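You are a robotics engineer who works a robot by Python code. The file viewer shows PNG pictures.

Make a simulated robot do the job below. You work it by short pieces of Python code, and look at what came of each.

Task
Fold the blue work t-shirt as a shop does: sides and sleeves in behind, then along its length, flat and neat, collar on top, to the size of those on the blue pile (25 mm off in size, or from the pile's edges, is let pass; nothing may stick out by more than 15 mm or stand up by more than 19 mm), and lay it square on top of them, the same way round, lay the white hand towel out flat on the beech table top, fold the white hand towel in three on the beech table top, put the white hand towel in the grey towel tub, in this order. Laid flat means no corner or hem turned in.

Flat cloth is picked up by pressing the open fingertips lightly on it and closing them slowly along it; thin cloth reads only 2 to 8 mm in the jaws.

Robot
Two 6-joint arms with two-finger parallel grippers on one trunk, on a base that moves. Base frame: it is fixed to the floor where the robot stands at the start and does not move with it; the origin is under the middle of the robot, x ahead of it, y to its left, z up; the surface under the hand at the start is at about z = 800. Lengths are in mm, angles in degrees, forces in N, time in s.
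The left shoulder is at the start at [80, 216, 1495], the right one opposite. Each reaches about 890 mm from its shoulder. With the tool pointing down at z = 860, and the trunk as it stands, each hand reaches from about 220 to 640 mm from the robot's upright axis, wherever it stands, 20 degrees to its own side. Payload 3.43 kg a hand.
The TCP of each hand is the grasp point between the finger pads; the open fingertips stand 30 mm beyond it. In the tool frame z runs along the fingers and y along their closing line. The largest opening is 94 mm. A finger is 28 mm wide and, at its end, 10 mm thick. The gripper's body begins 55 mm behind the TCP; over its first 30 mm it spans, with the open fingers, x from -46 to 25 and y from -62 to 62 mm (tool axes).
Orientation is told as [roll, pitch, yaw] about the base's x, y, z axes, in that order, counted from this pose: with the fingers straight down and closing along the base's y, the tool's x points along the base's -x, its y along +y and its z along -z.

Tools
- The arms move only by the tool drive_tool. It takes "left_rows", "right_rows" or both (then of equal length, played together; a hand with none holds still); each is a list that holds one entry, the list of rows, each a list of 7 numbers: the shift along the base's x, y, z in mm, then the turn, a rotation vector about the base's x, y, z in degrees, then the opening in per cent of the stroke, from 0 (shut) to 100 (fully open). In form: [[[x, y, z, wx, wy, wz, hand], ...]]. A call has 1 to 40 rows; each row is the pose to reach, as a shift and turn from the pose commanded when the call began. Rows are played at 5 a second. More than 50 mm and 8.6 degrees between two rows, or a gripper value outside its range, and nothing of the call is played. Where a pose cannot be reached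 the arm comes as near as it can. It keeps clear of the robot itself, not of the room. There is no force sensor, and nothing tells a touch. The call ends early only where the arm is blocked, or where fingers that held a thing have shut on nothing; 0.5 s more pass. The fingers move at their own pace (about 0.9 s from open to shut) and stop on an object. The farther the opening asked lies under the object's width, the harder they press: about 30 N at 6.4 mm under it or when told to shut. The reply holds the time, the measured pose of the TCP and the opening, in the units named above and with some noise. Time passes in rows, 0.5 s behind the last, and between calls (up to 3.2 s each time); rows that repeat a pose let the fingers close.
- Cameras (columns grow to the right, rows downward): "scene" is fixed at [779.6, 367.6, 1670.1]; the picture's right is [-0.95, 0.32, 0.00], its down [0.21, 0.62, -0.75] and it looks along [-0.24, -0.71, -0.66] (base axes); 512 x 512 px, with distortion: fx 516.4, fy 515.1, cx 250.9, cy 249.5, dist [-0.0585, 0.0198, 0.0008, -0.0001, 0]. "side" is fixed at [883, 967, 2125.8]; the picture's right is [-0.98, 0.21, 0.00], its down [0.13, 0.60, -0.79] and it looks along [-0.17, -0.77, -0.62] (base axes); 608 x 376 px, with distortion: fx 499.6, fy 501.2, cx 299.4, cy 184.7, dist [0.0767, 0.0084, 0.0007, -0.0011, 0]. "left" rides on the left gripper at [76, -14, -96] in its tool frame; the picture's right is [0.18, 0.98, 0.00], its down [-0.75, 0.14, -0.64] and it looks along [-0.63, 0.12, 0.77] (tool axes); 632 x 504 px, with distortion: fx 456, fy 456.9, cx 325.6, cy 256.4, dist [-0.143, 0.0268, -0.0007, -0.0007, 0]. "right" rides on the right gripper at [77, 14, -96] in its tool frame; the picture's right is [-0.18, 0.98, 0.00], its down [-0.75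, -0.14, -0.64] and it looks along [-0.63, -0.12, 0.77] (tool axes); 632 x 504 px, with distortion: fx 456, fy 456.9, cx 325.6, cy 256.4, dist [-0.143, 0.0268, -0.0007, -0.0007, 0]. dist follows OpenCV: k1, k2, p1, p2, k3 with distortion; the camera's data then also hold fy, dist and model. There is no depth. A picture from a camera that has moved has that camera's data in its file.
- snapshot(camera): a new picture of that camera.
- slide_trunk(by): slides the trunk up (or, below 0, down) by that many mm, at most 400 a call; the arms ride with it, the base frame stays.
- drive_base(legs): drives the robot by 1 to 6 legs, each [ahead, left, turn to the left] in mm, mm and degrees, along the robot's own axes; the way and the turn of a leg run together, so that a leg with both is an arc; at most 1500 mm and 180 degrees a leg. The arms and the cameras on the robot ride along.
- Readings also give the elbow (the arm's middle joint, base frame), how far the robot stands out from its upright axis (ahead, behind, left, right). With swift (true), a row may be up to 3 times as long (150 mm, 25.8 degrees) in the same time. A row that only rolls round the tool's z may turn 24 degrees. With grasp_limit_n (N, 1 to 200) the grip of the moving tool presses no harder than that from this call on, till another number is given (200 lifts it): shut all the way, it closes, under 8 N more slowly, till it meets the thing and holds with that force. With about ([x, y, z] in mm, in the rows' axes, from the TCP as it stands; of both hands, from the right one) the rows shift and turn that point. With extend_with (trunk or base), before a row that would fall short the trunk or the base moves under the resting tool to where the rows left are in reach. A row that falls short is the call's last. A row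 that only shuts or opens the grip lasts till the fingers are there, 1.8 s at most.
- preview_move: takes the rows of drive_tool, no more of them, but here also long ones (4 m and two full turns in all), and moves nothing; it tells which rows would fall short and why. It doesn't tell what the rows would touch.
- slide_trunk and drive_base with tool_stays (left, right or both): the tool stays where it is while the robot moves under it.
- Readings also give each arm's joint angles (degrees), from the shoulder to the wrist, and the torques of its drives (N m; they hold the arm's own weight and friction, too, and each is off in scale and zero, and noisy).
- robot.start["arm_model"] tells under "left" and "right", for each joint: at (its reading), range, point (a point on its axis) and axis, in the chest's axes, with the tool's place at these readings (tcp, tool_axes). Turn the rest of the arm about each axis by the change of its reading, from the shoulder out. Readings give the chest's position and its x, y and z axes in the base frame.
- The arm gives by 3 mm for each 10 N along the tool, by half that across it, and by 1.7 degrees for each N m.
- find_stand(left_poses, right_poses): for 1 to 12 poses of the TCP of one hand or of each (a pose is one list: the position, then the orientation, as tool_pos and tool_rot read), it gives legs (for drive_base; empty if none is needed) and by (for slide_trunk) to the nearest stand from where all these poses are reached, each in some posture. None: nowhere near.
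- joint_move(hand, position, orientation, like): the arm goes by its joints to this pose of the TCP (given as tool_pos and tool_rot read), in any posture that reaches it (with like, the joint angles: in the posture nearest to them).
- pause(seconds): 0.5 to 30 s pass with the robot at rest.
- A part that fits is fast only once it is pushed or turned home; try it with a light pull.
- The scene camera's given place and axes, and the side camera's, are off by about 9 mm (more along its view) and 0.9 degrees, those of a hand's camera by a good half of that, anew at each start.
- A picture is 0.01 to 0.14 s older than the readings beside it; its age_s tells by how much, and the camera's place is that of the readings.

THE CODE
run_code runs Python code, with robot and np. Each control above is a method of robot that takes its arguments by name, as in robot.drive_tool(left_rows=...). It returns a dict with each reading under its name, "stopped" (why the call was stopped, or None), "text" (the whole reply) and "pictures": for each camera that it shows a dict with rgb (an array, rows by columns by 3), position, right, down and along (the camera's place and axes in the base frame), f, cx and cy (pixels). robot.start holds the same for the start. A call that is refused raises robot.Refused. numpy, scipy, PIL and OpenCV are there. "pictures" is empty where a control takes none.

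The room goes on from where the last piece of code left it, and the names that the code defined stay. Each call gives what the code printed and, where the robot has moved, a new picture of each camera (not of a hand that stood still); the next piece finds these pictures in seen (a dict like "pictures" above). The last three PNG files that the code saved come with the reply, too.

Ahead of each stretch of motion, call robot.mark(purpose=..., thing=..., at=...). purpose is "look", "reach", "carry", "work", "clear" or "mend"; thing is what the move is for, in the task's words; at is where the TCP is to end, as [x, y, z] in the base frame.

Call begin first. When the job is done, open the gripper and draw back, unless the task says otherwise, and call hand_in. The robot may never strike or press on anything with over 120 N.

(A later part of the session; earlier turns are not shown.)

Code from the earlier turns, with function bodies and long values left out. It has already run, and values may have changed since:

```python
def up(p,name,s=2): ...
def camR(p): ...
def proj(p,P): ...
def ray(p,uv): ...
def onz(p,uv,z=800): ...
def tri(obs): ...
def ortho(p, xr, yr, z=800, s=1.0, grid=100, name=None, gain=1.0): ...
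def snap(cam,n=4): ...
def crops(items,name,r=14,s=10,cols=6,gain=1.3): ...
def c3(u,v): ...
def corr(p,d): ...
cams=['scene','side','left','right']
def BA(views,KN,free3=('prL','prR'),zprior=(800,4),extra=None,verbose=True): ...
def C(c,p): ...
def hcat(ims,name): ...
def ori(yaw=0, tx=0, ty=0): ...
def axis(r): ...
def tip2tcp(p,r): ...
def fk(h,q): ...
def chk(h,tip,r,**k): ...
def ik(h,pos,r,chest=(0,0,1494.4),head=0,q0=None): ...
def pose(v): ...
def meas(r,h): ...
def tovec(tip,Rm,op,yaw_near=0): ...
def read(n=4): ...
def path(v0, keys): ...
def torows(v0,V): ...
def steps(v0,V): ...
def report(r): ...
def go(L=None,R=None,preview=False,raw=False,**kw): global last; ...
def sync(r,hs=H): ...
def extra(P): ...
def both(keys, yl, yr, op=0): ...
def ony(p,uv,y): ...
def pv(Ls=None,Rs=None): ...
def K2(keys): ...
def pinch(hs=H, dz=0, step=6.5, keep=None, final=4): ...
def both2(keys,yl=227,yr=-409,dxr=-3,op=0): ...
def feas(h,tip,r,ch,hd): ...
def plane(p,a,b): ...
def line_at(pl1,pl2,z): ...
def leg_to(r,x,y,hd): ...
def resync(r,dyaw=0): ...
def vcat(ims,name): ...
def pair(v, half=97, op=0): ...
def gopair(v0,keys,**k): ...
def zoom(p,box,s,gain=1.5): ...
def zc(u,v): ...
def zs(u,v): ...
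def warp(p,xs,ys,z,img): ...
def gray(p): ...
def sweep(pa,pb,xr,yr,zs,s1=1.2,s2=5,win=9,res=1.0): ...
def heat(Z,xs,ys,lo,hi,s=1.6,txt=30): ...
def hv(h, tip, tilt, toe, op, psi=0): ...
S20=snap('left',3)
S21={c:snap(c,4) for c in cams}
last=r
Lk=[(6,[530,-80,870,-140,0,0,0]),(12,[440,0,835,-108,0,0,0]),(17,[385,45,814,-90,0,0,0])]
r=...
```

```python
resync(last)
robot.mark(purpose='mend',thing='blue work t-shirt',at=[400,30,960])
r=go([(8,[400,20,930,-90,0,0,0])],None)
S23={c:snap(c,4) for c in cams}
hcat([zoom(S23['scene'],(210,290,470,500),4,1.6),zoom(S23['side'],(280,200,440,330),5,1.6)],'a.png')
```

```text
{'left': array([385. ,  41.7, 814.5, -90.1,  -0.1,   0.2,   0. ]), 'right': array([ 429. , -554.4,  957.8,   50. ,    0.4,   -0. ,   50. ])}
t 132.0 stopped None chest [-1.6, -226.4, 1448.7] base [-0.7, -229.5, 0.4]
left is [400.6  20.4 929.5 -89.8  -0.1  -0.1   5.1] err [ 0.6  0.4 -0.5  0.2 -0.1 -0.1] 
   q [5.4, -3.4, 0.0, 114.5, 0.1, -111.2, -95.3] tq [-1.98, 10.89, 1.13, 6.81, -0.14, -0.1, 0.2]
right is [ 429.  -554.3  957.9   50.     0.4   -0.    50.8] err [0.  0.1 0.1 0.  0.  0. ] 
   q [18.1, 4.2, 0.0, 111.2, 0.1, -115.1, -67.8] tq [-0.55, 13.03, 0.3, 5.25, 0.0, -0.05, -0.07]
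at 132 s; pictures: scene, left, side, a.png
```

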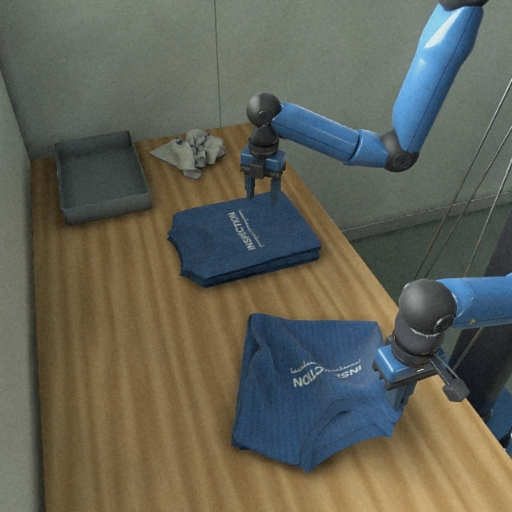

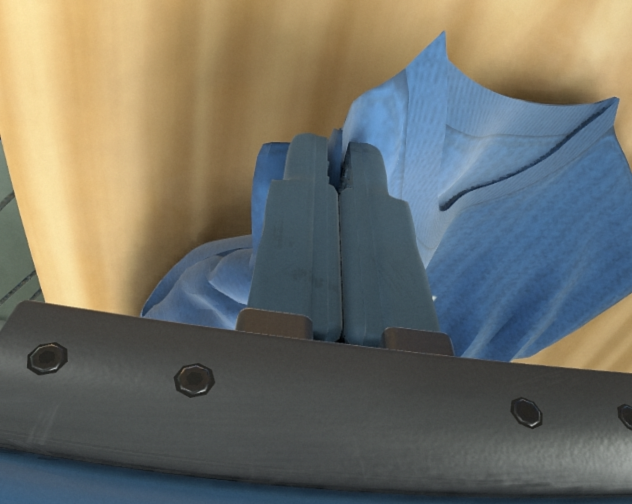

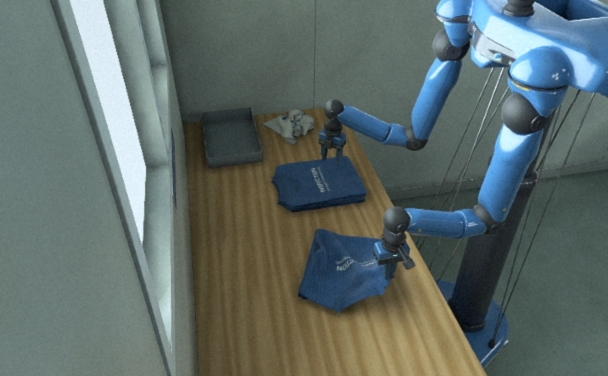

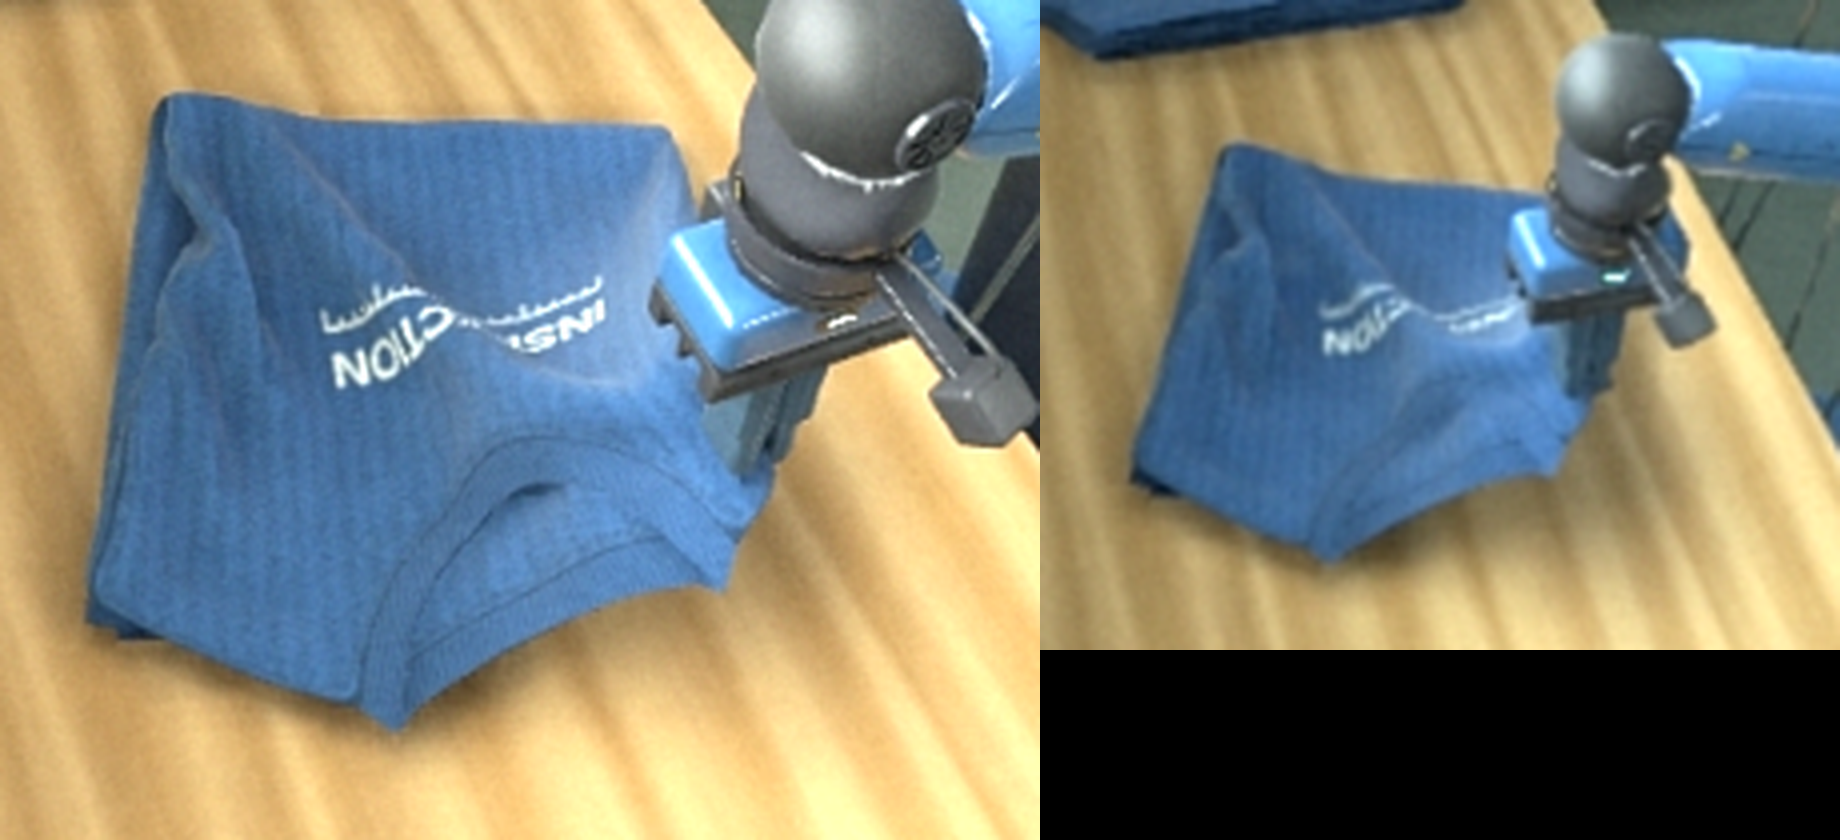

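```python
pl=C('left',S23['left'])
print(proj(pl,np.array([[385,42,803],[350,30,803],[400,-50,803],[340,-100,803]])))
print(onz(pl,[(142,315),(190,250),(250,236)],805))
zoom(S23['left'],(100,0,632,380),3,1.3).save('a.png')
```

```text
[[305.8  12.2]
 [235.4  23.8]
 [305.3 171.1]
 [206.8 220.4]]
[[ 288.2 -205.9  805. ]
 [ 328.9 -127.1  805. ]
 [ 370.4 -106.3  805. ]]
at 132 s; pictures: a.png
```

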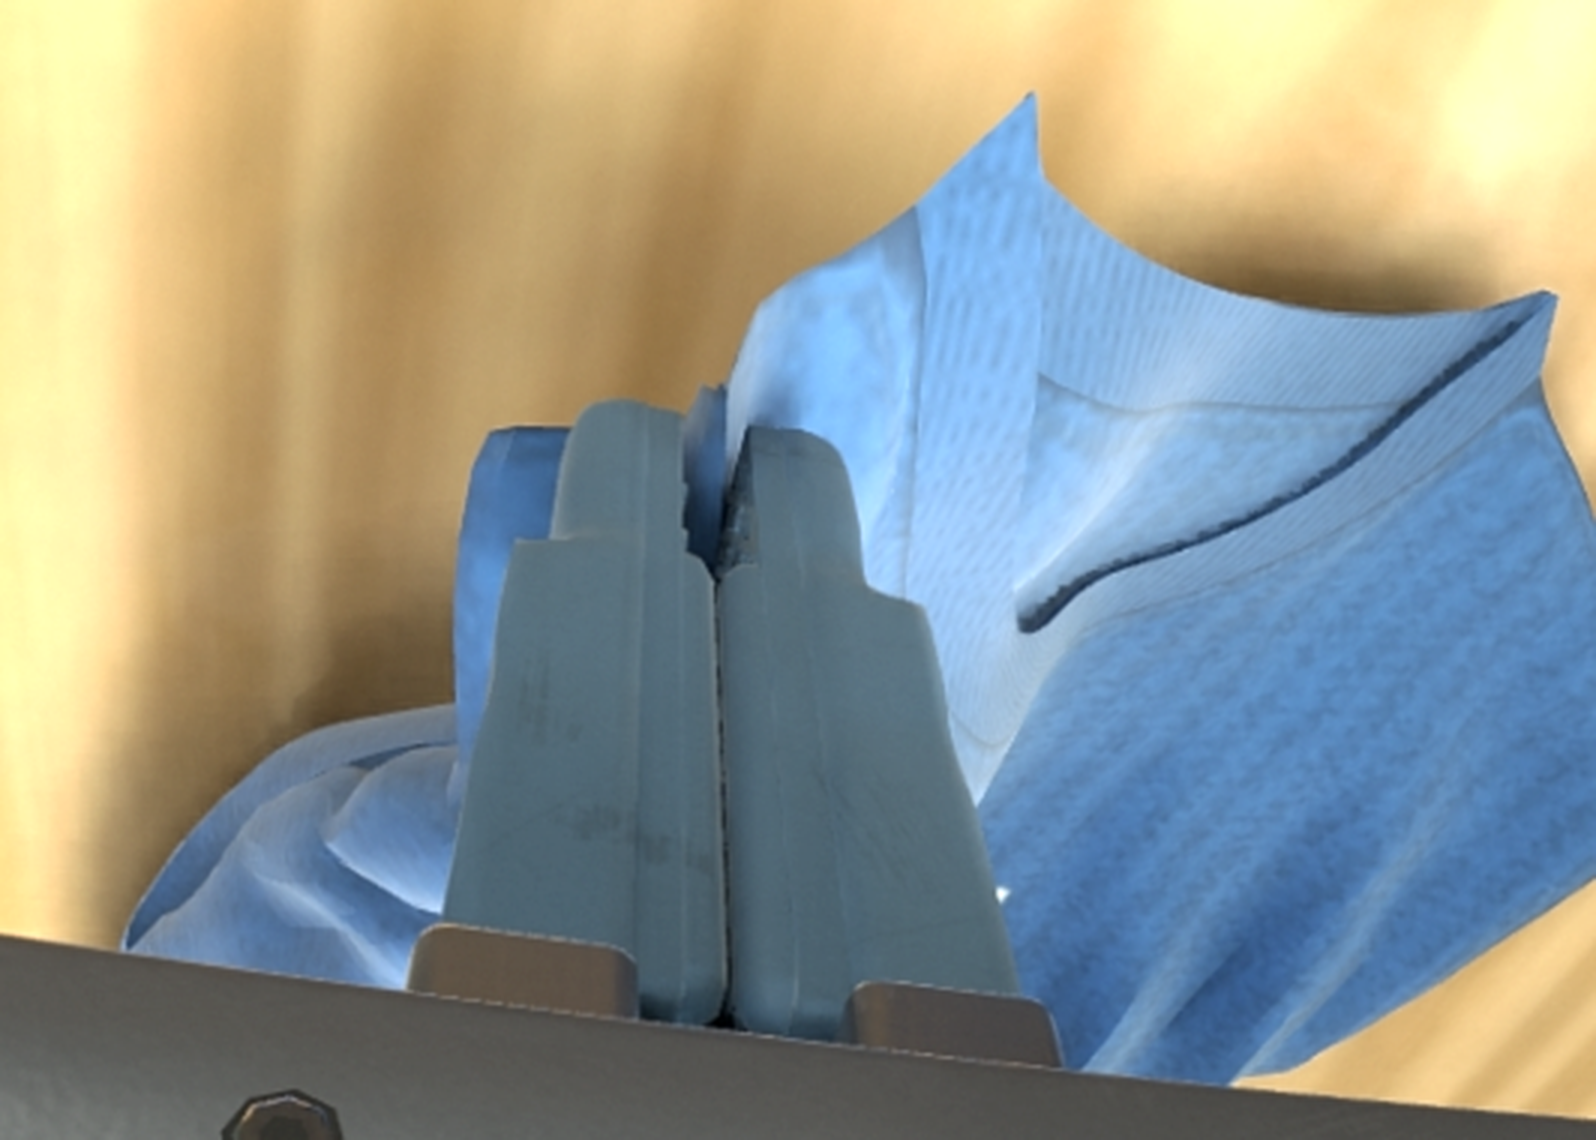

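```python
robot.mark(purpose='mend',thing='blue work t-shirt',at=[420,75,910])
r=go([(7,[385,48,813,-95,0,0,0]),(8,[385,48,813,-95,0,0,14]),(11,[385,48,817,-95,0,0,40]),(15,[405,20,885,-100,0,0,40]),(19,[430,-58,890,-105,0,0,40])],None)
r=robot.drive_base(legs=[[0,134,0]]); r=robot.pause(seconds=0.5); resync(r); last=r; print(r['chest position'])
S24={c:snap(c,5) for c in cams}
hcat([ortho(C(c,S24[c]),(280,620),(-110,140),z=806,s=3.2,grid=25,gain=g) for c,g in (('left',1.2),('scene',1.6))],'a.png')
```

```text
t 141.5 stopped None chest [-1.7, -226.4, 1448.7] base [-0.7, -229.5, 0.4]
left is [ 430.9  -58.1  889.5 -105.    -0.2   -0.3   40.1] err [ 0.9 -0.1 -0.5 -0.  -0.2 -0.3] 
   q [-7.7, 0.4, 0.0, 103.0, 0.2, -103.6, -97.4] tq [-1.34, 11.91, 1.16, 6.48, 0.12, -0.17, 0.06]
right is [ 428.9 -554.3  957.9   50.     0.4   -0.    50.8] err [-0.1  0.1  0.1  0.   0.   0. ] 
   q [18.1, 4.2, 0.0, 111.2, 0.1, -115.1, -67.8] tq [-0.73, 13.13, 0.24, 5.44, 0.04, -0.02, -0.09]
{'left': array([ 430.6,   76.8,  889.3, -105. ,   -0.2,   -0.4,   40. ]), 'right': array([ 428.3, -419.6,  958.1,   49.9,    0.4,   -0. ,   50. ])}
[-2.0, -90.9, 1448.7]
at 144 s; pictures: scene, right, left, side, a.png
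```

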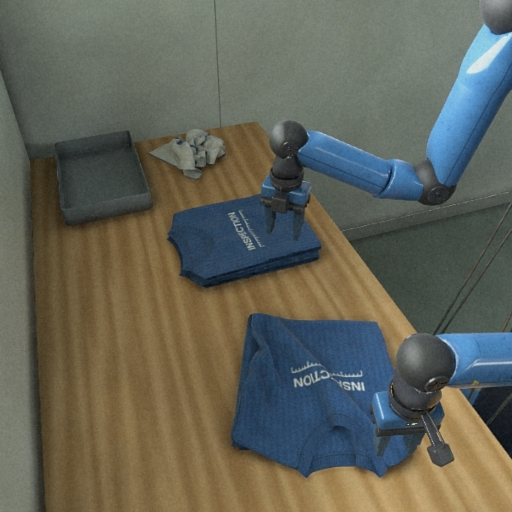

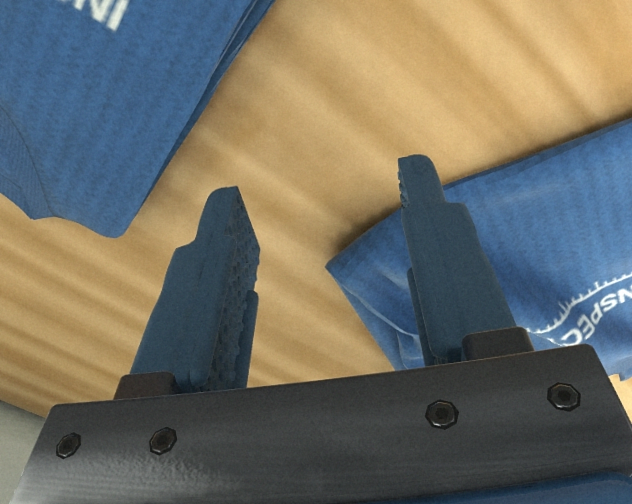

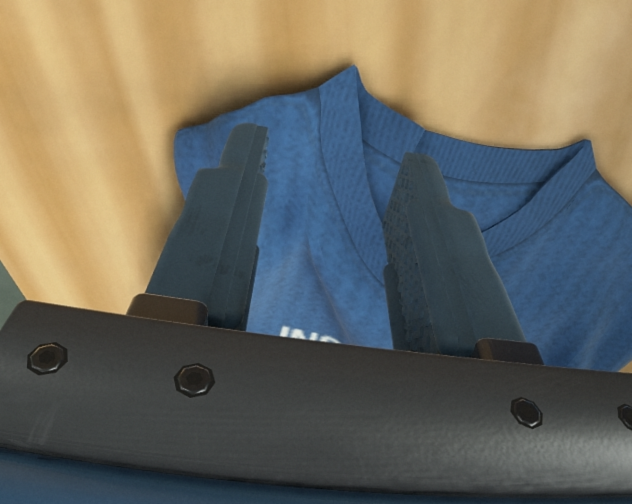

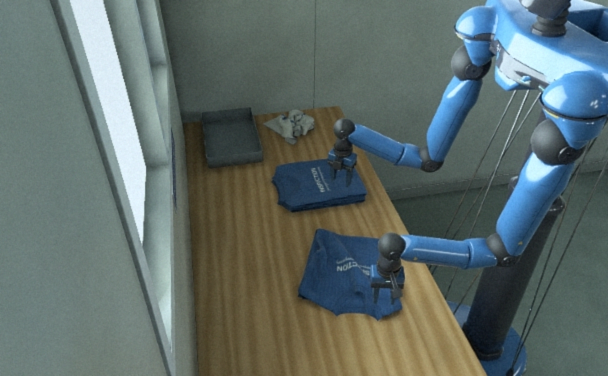

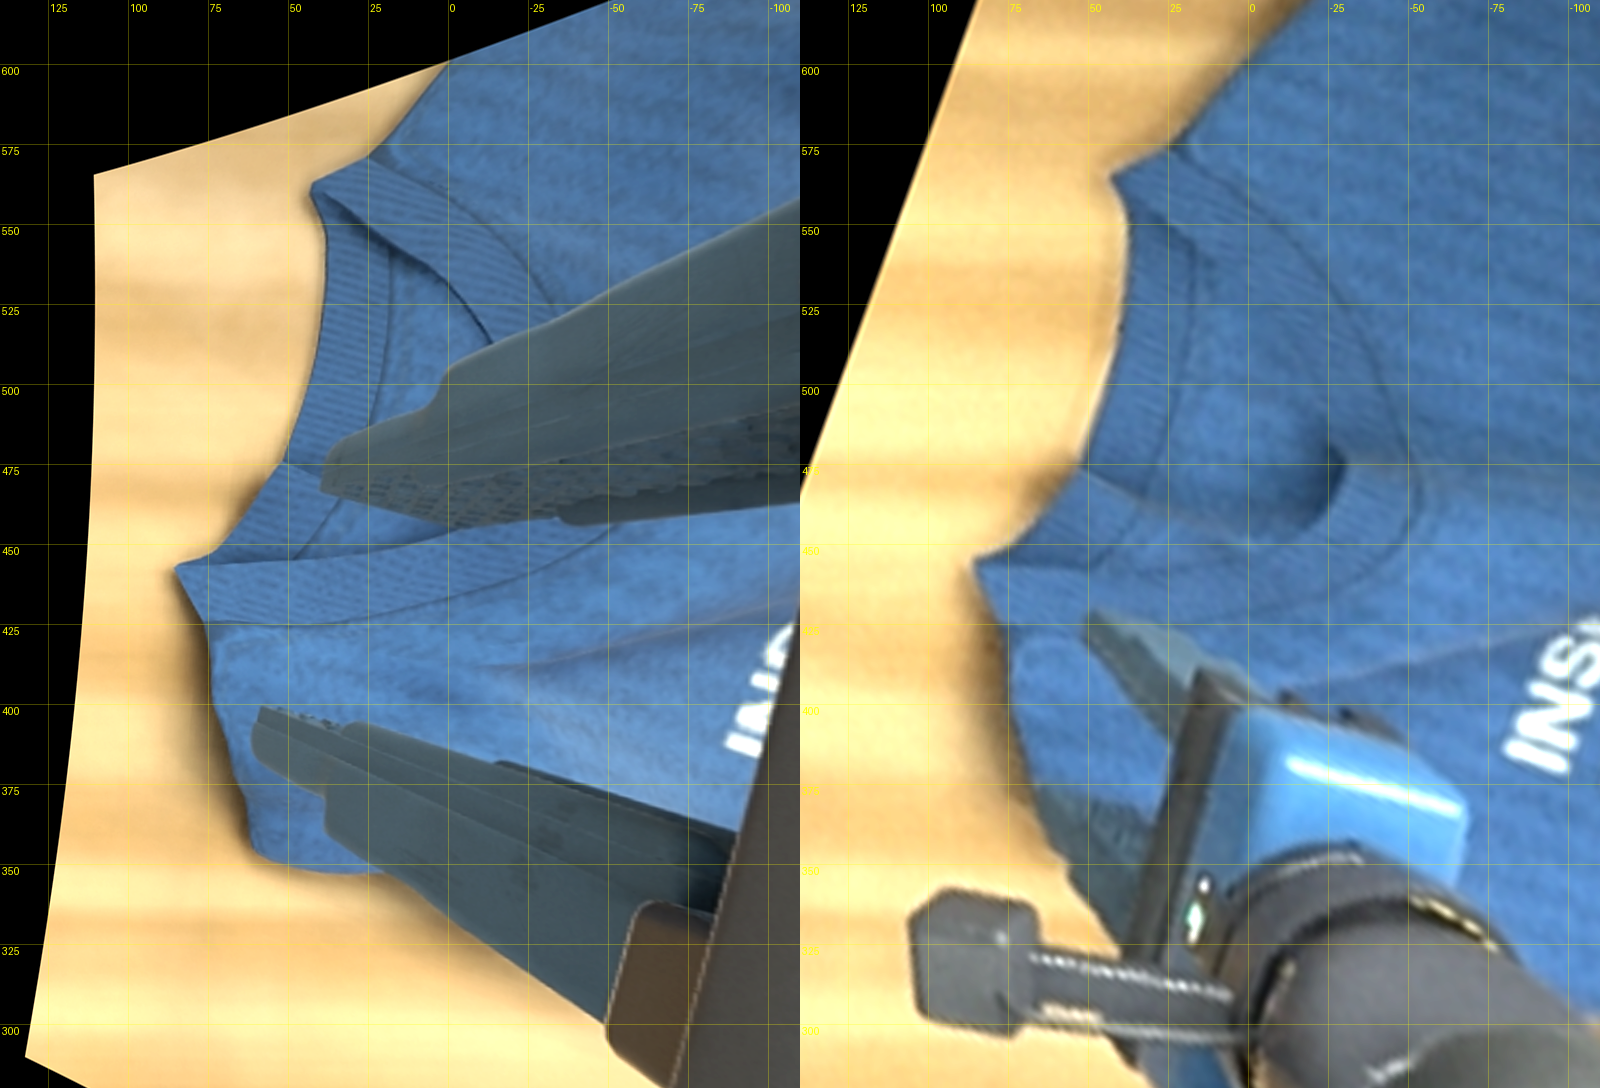

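```python
robot.mark(purpose='mend',thing='blue work t-shirt',at=[385,70,830])
r=go([(7,[386,70,815,-86,0,0,44]),(10,[385,70,800,-85,0,0,44])],None)
```

```text
t 146.2 stopped None chest [-3.6, -92.3, 1448.9] base [-2.6, -91.8, 0.1]
left is [385.6  69.3 804.2 -85.2   0.5   0.   43. ] err [ 0.6 -0.7  4.2 -0.2  0.5  0. ] 
   q [-10.1, -6.5, 0.0, 94.9, -0.1, -88.0, -75.2] tq [-1.36, 6.19, 1.11, 3.79, 0.09, -0.15, 0.07]
right is [ 427.3 -420.4  958.2   49.9    0.4    0.    50.8] err [-1.  -0.8  0.1 -0.   0.1  0.1] 
   q [18.1, 4.2, 0.0, 111.2, 0.1, -115.0, -67.8] tq [-0.38, 12.36, 0.31, 5.2, 0.04, 0.02, -0.12]
at 146 s; pictures: scene, left, side
```

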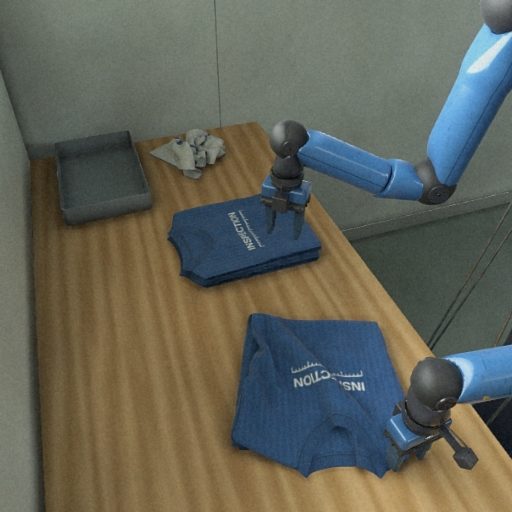

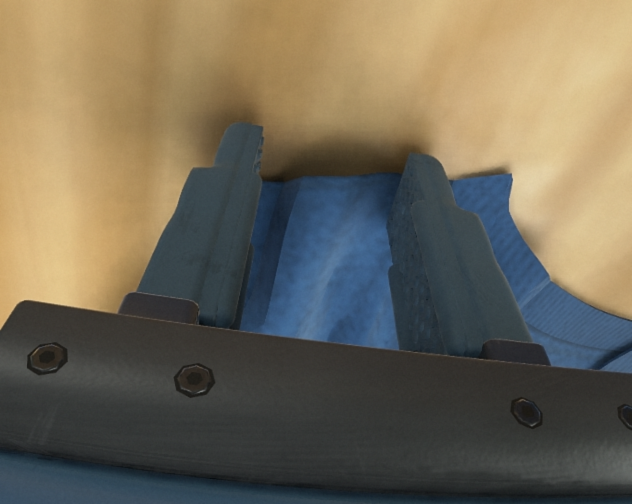

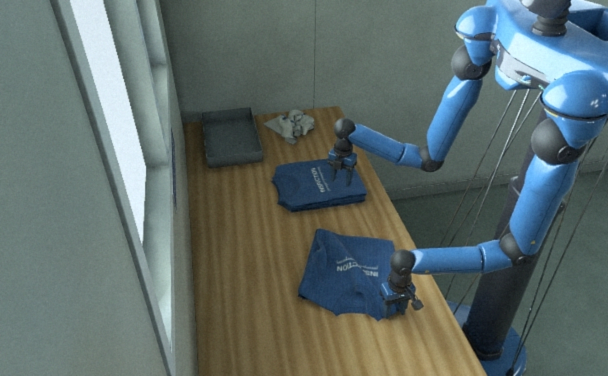

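```python
r=pinch(hs=('left',),dz=1,step=5.5)
S25=snap('left',3)
r=go([(7,[420,55,920,-88,0,0,0])],None)
S26={c:snap(c,4) for c in cams}
hcat([zoom(S25,(150,0,500,300),3,1.5),zoom(S26['scene'],(290,330,460,500),5,1.6)],'a.png')
```

```text
t 150.6 stopped None chest [-2.5, -92.1, 1448.7] base [-2.6, -91.8, 0.1]
left is [386.2  69.6 803.6 -84.9   0.2  -0.1   4.9] err [ 1.2 -0.4  2.6  0.1  0.2 -0.1] 
   q [-10.0, -6.4, 0.0, 94.8, 0.1, -88.2, -75.0] tq [-1.67, 7.19, 1.17, 4.52, -0.01, -0.25, 0.13]
right is [ 428.  -420.3  958.    49.9    0.4   -0.    50.8] err [-0.3 -0.7 -0.1  0.   0.   0. ] 
   q [18.1, 4.2, 0.0, 111.2, 0.1, -115.1, -67.8] tq [-0.64, 13.07, 0.32, 5.41, -0.02, -0.04, -0.09]
t 152.4 stopped None chest [-1.9, -92.0, 1448.7] base [-2.6, -91.8, 0.1]
left is [420.5  54.1 920.8 -88.1   0.1   0.1   4.8] err [ 0.5 -0.9  0.8 -0.1  0.1  0.1] 
   q [-11.7, 0.1, 0.0, 109.1, -0.1, -109.1, -76.6] tq [-2.02, 12.0, 1.15, 6.78, -0.06, -0.18, 0.15]
right is [ 428.4 -420.3  957.9   49.9    0.4   -0.    50.8] err [ 0.1 -0.7 -0.2  0.   0.   0. ] 
   q [18.1, 4.2, 0.0, 111.2, 0.1, -115.1, -67.8] tq [-0.7, 12.9, 0.36, 5.33, -0.03, -0.03, -0.08]
at 153 s; pictures: scene, left, side, a.png
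```

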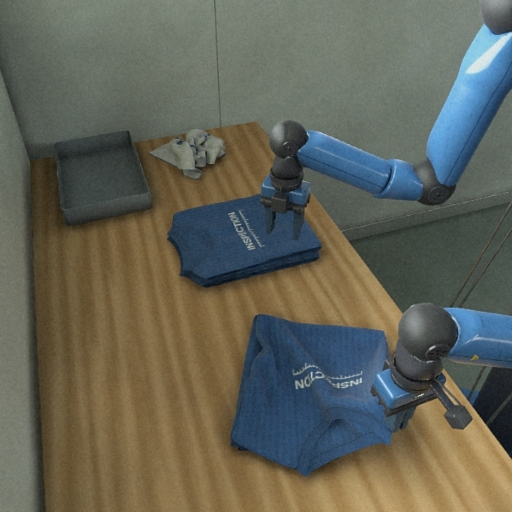

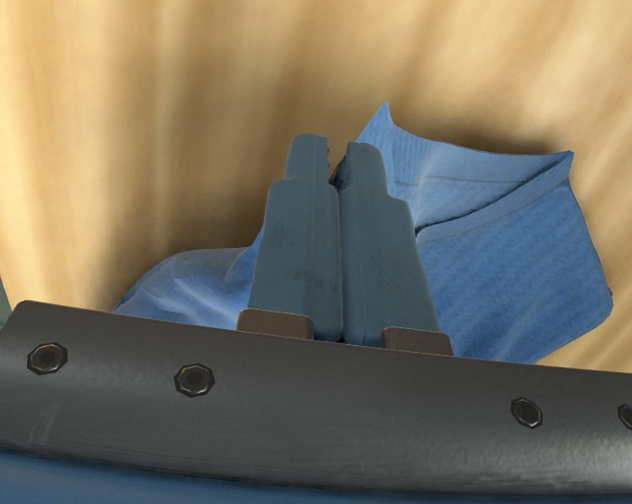

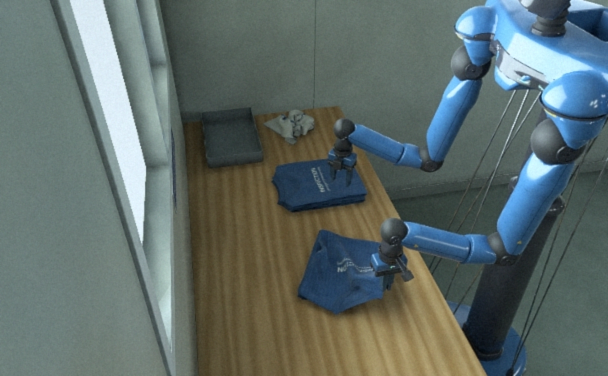

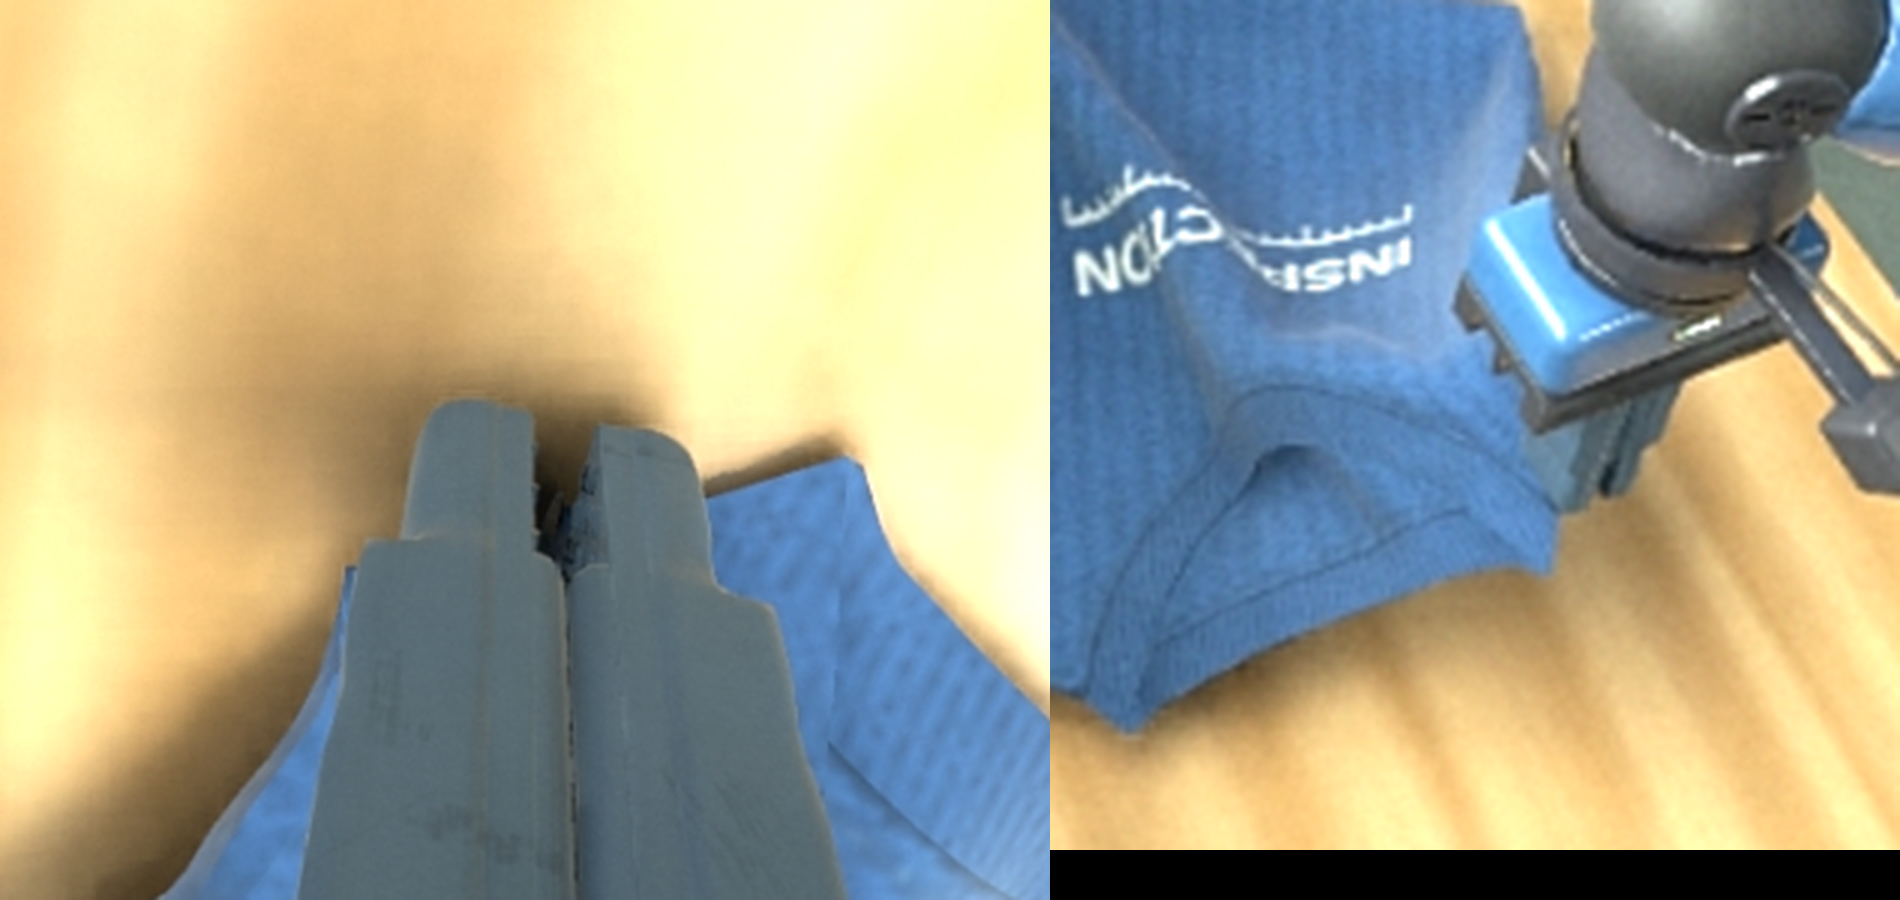

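```python
robot.mark(purpose='mend',thing='blue work t-shirt',at=[500,-90,1090])
Lk=[(10,[510,-90,1060,-90,25,-10,0])]
r=go(Lk,None,preview=True)
if 'every row' in r['text']:
    r=go(Lk,None)
    S27={c:snap(c,5) for c in cams}
    hcat([zoom(S27['scene'],(210,260,460,500),4,1.7),zoom(S27['side'],(280,180,440,330),5,1.7)],'a.png')
```

```text
rows 10 {'left': array([31.2,  4. ])}
every row is in reach
t 155.1 stopped None chest [-1.7, -91.9, 1448.7] base [-2.6, -91.8, 0.1]
left is [ 509.9  -91.  1059.9  -90.1   25.    -9.7    4.6] err [-0.1 -1.  -0.1 -0.1 -0.   0.3] 
   q [-28.0, 11.1, 0.0, 117.6, -3.0, -102.0, -63.5] tq [-2.03, 15.38, 1.15, 7.04, -0.1, 0.63, 0.16]
right is [ 428.4 -420.2  957.8   49.9    0.3    0.    50.8] err [ 0.2 -0.6 -0.3  0.  -0.1  0.1] 
   q [18.1, 4.2, 0.0, 111.2, 0.1, -115.1, -67.8] tq [-0.7, 13.23, 0.22, 5.33, -0.01, -0.07, -0.08]
at 155 s; pictures: scene, left, side, a.png
```

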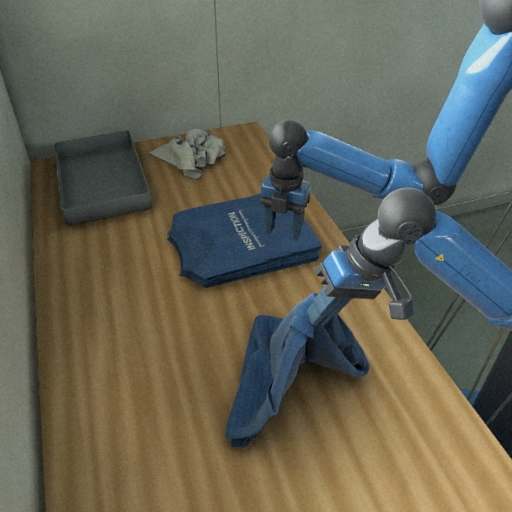

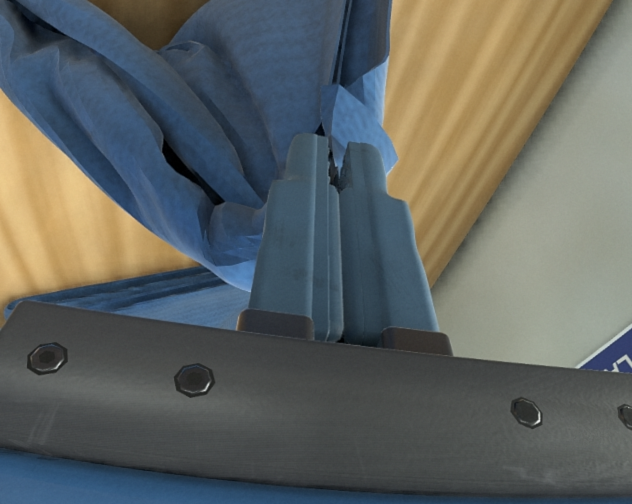

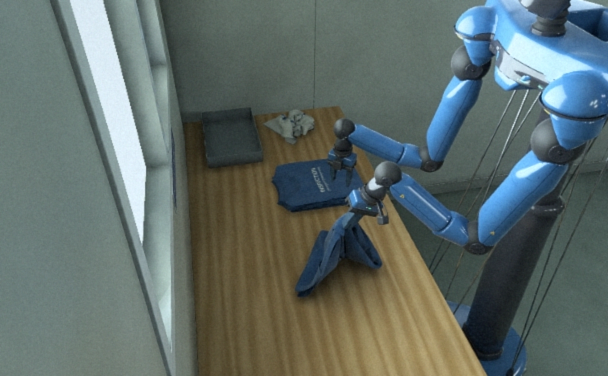

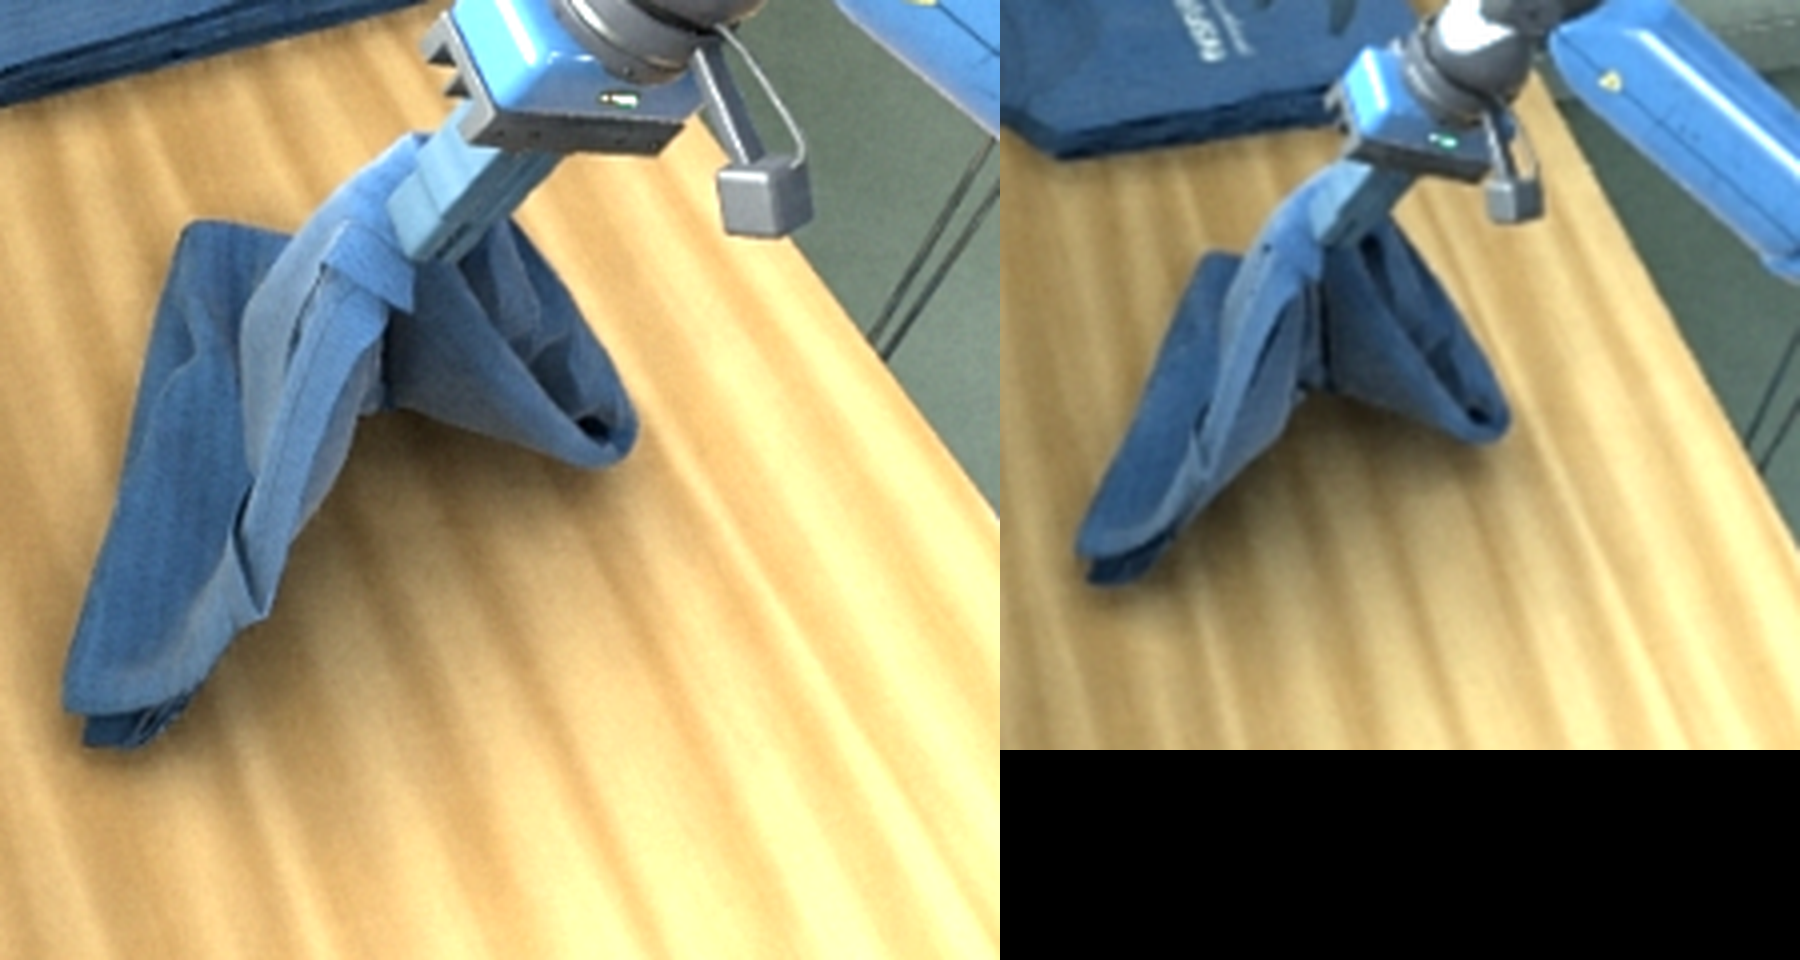

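```python
S27={c:snap(c,10) for c in cams}
hcat([ortho(C(c,S27[c]),(540,720),(-180,20),z=806,s=4.5,grid=25,gain=2.2) for c in ('scene','side')],'a.png')
zoom(S27['left'],(0,0,632,380),3,1.5).save('b.png')
```

```text
at 155 s; pictures: a.png, b.png
```

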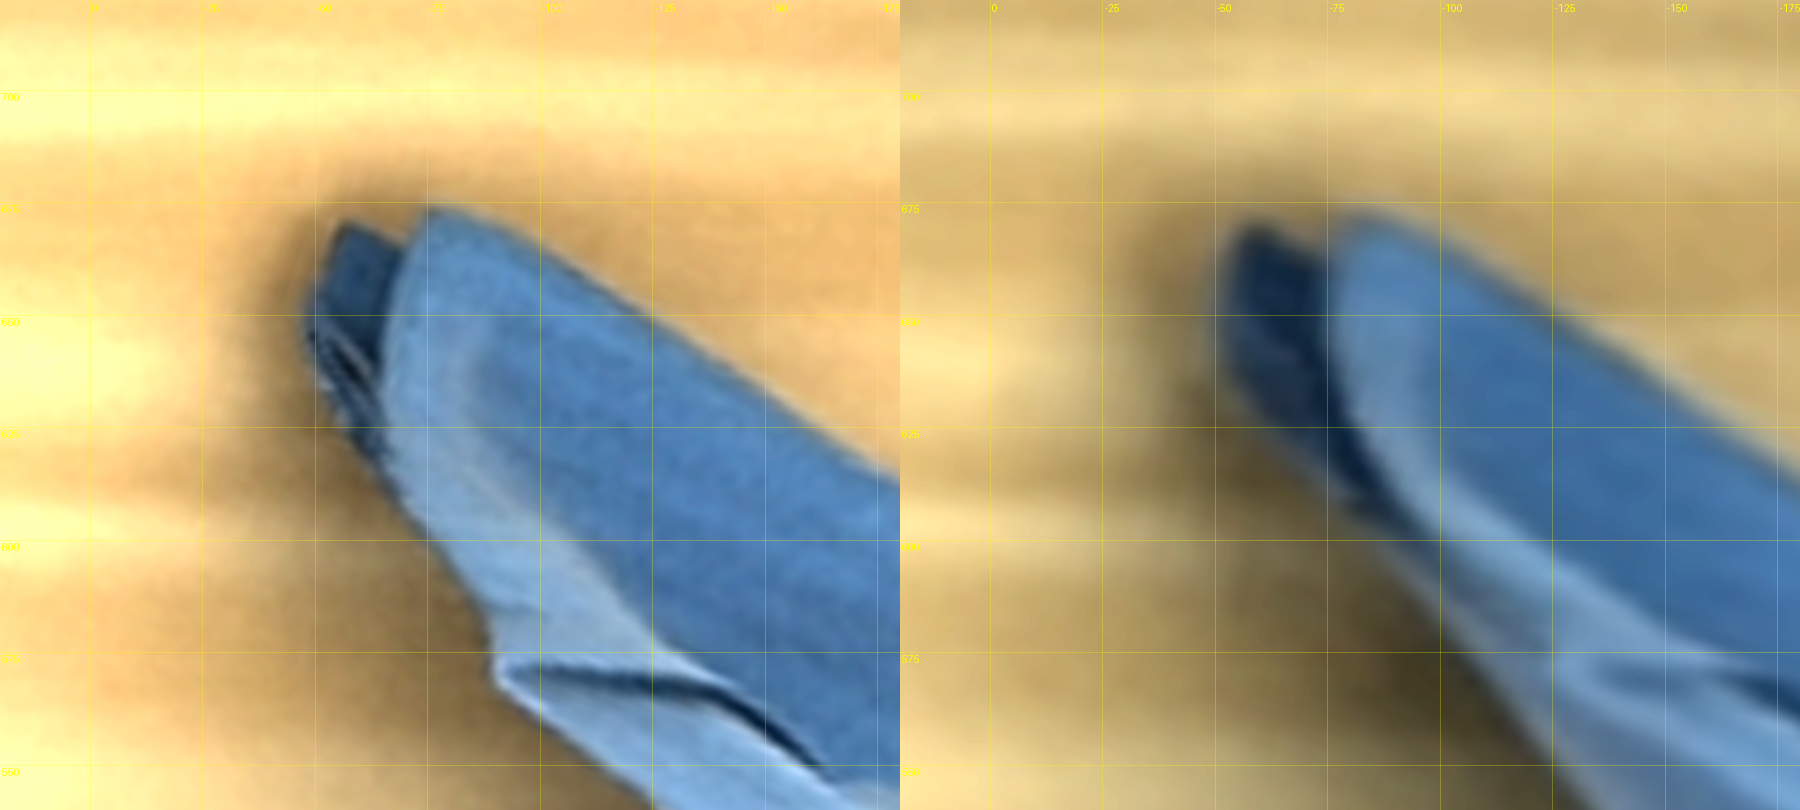

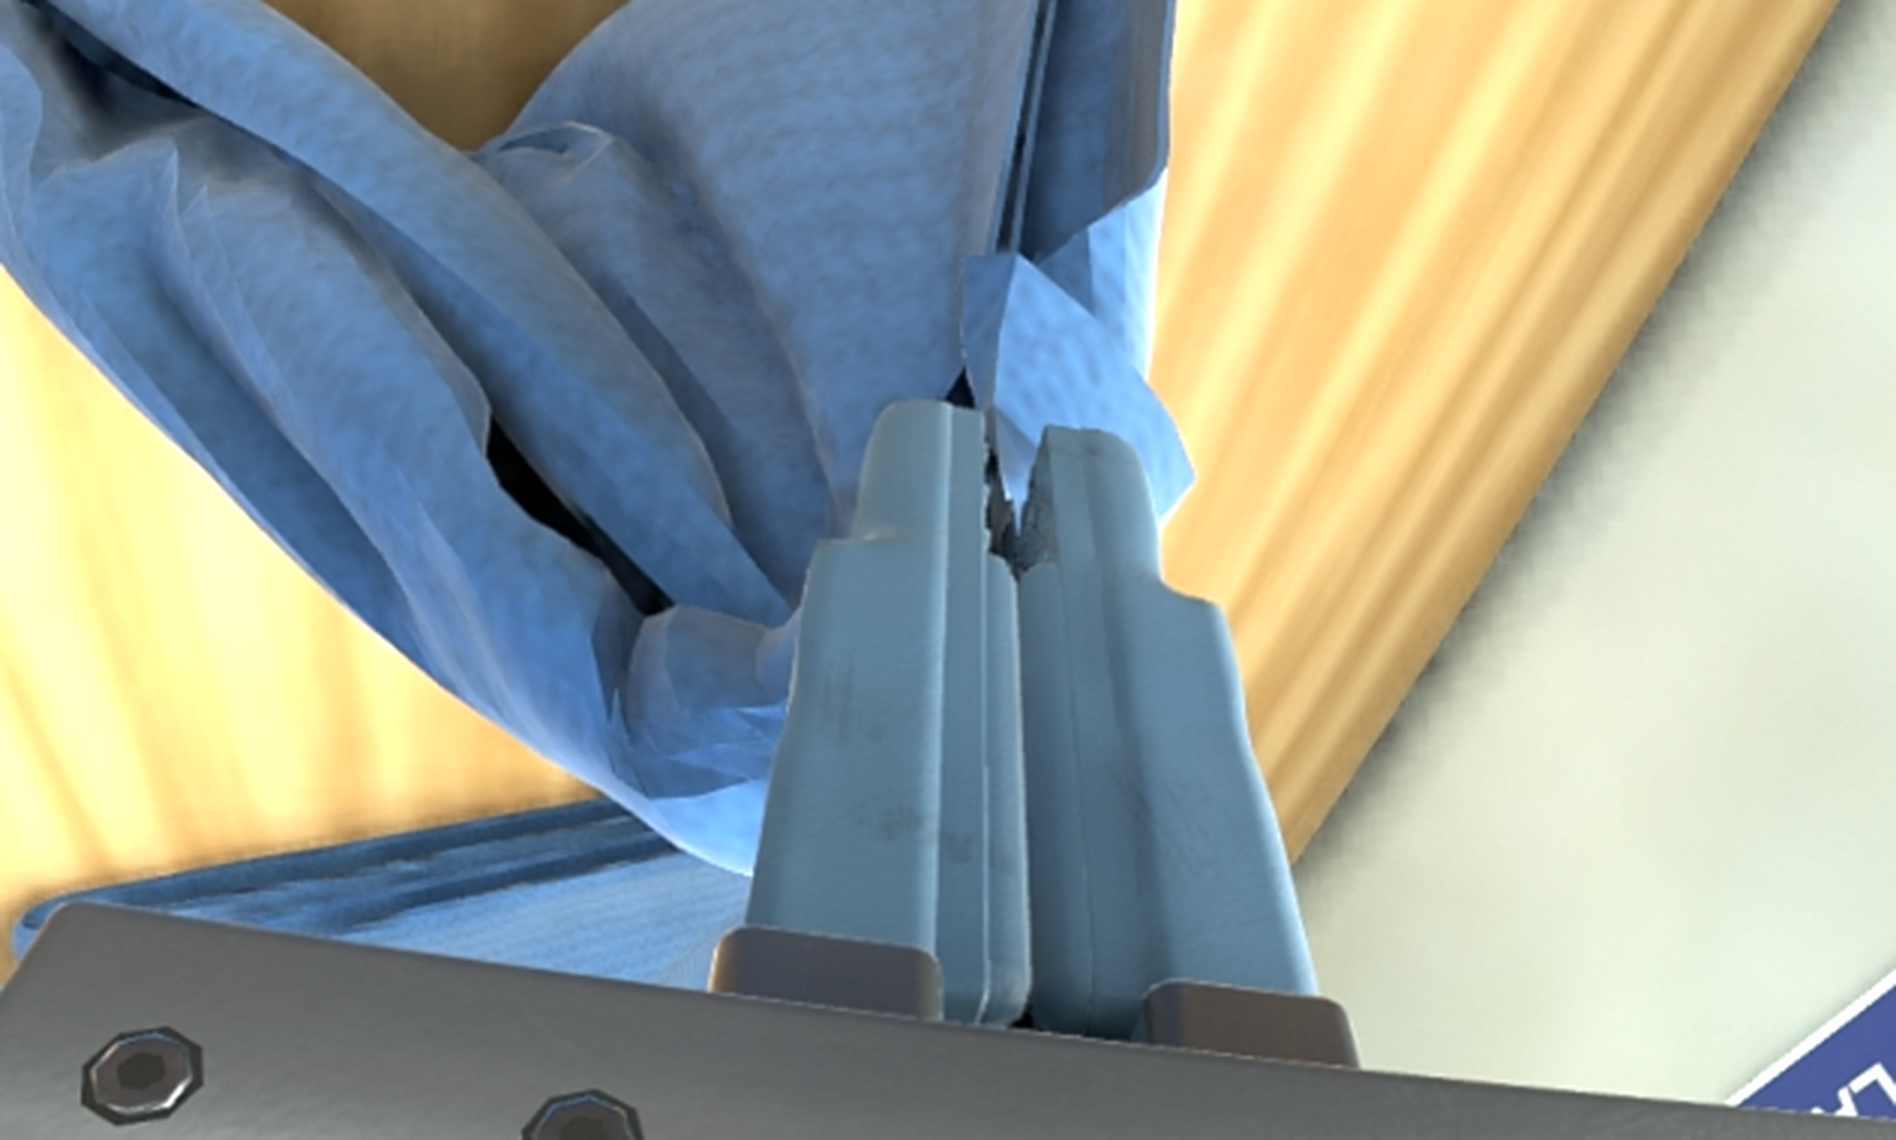

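```python
S={c:C(c,snap(c,6)) for c in ['scene','side','left','right']}
zoom(S['scene'],(150,60,470,380),3,1.4).save('a.png')
zoom(S['side'],(230,60,470,300),4,1.4).save('b.png')
hcat([zoom(S['left'],(0,0,632,504),1,1.3),zoom(S['right'],(0,0,632,504),1,1.3)],'c.png')
```

```text
at 155 s; pictures: a.png, b.png, c.png
```

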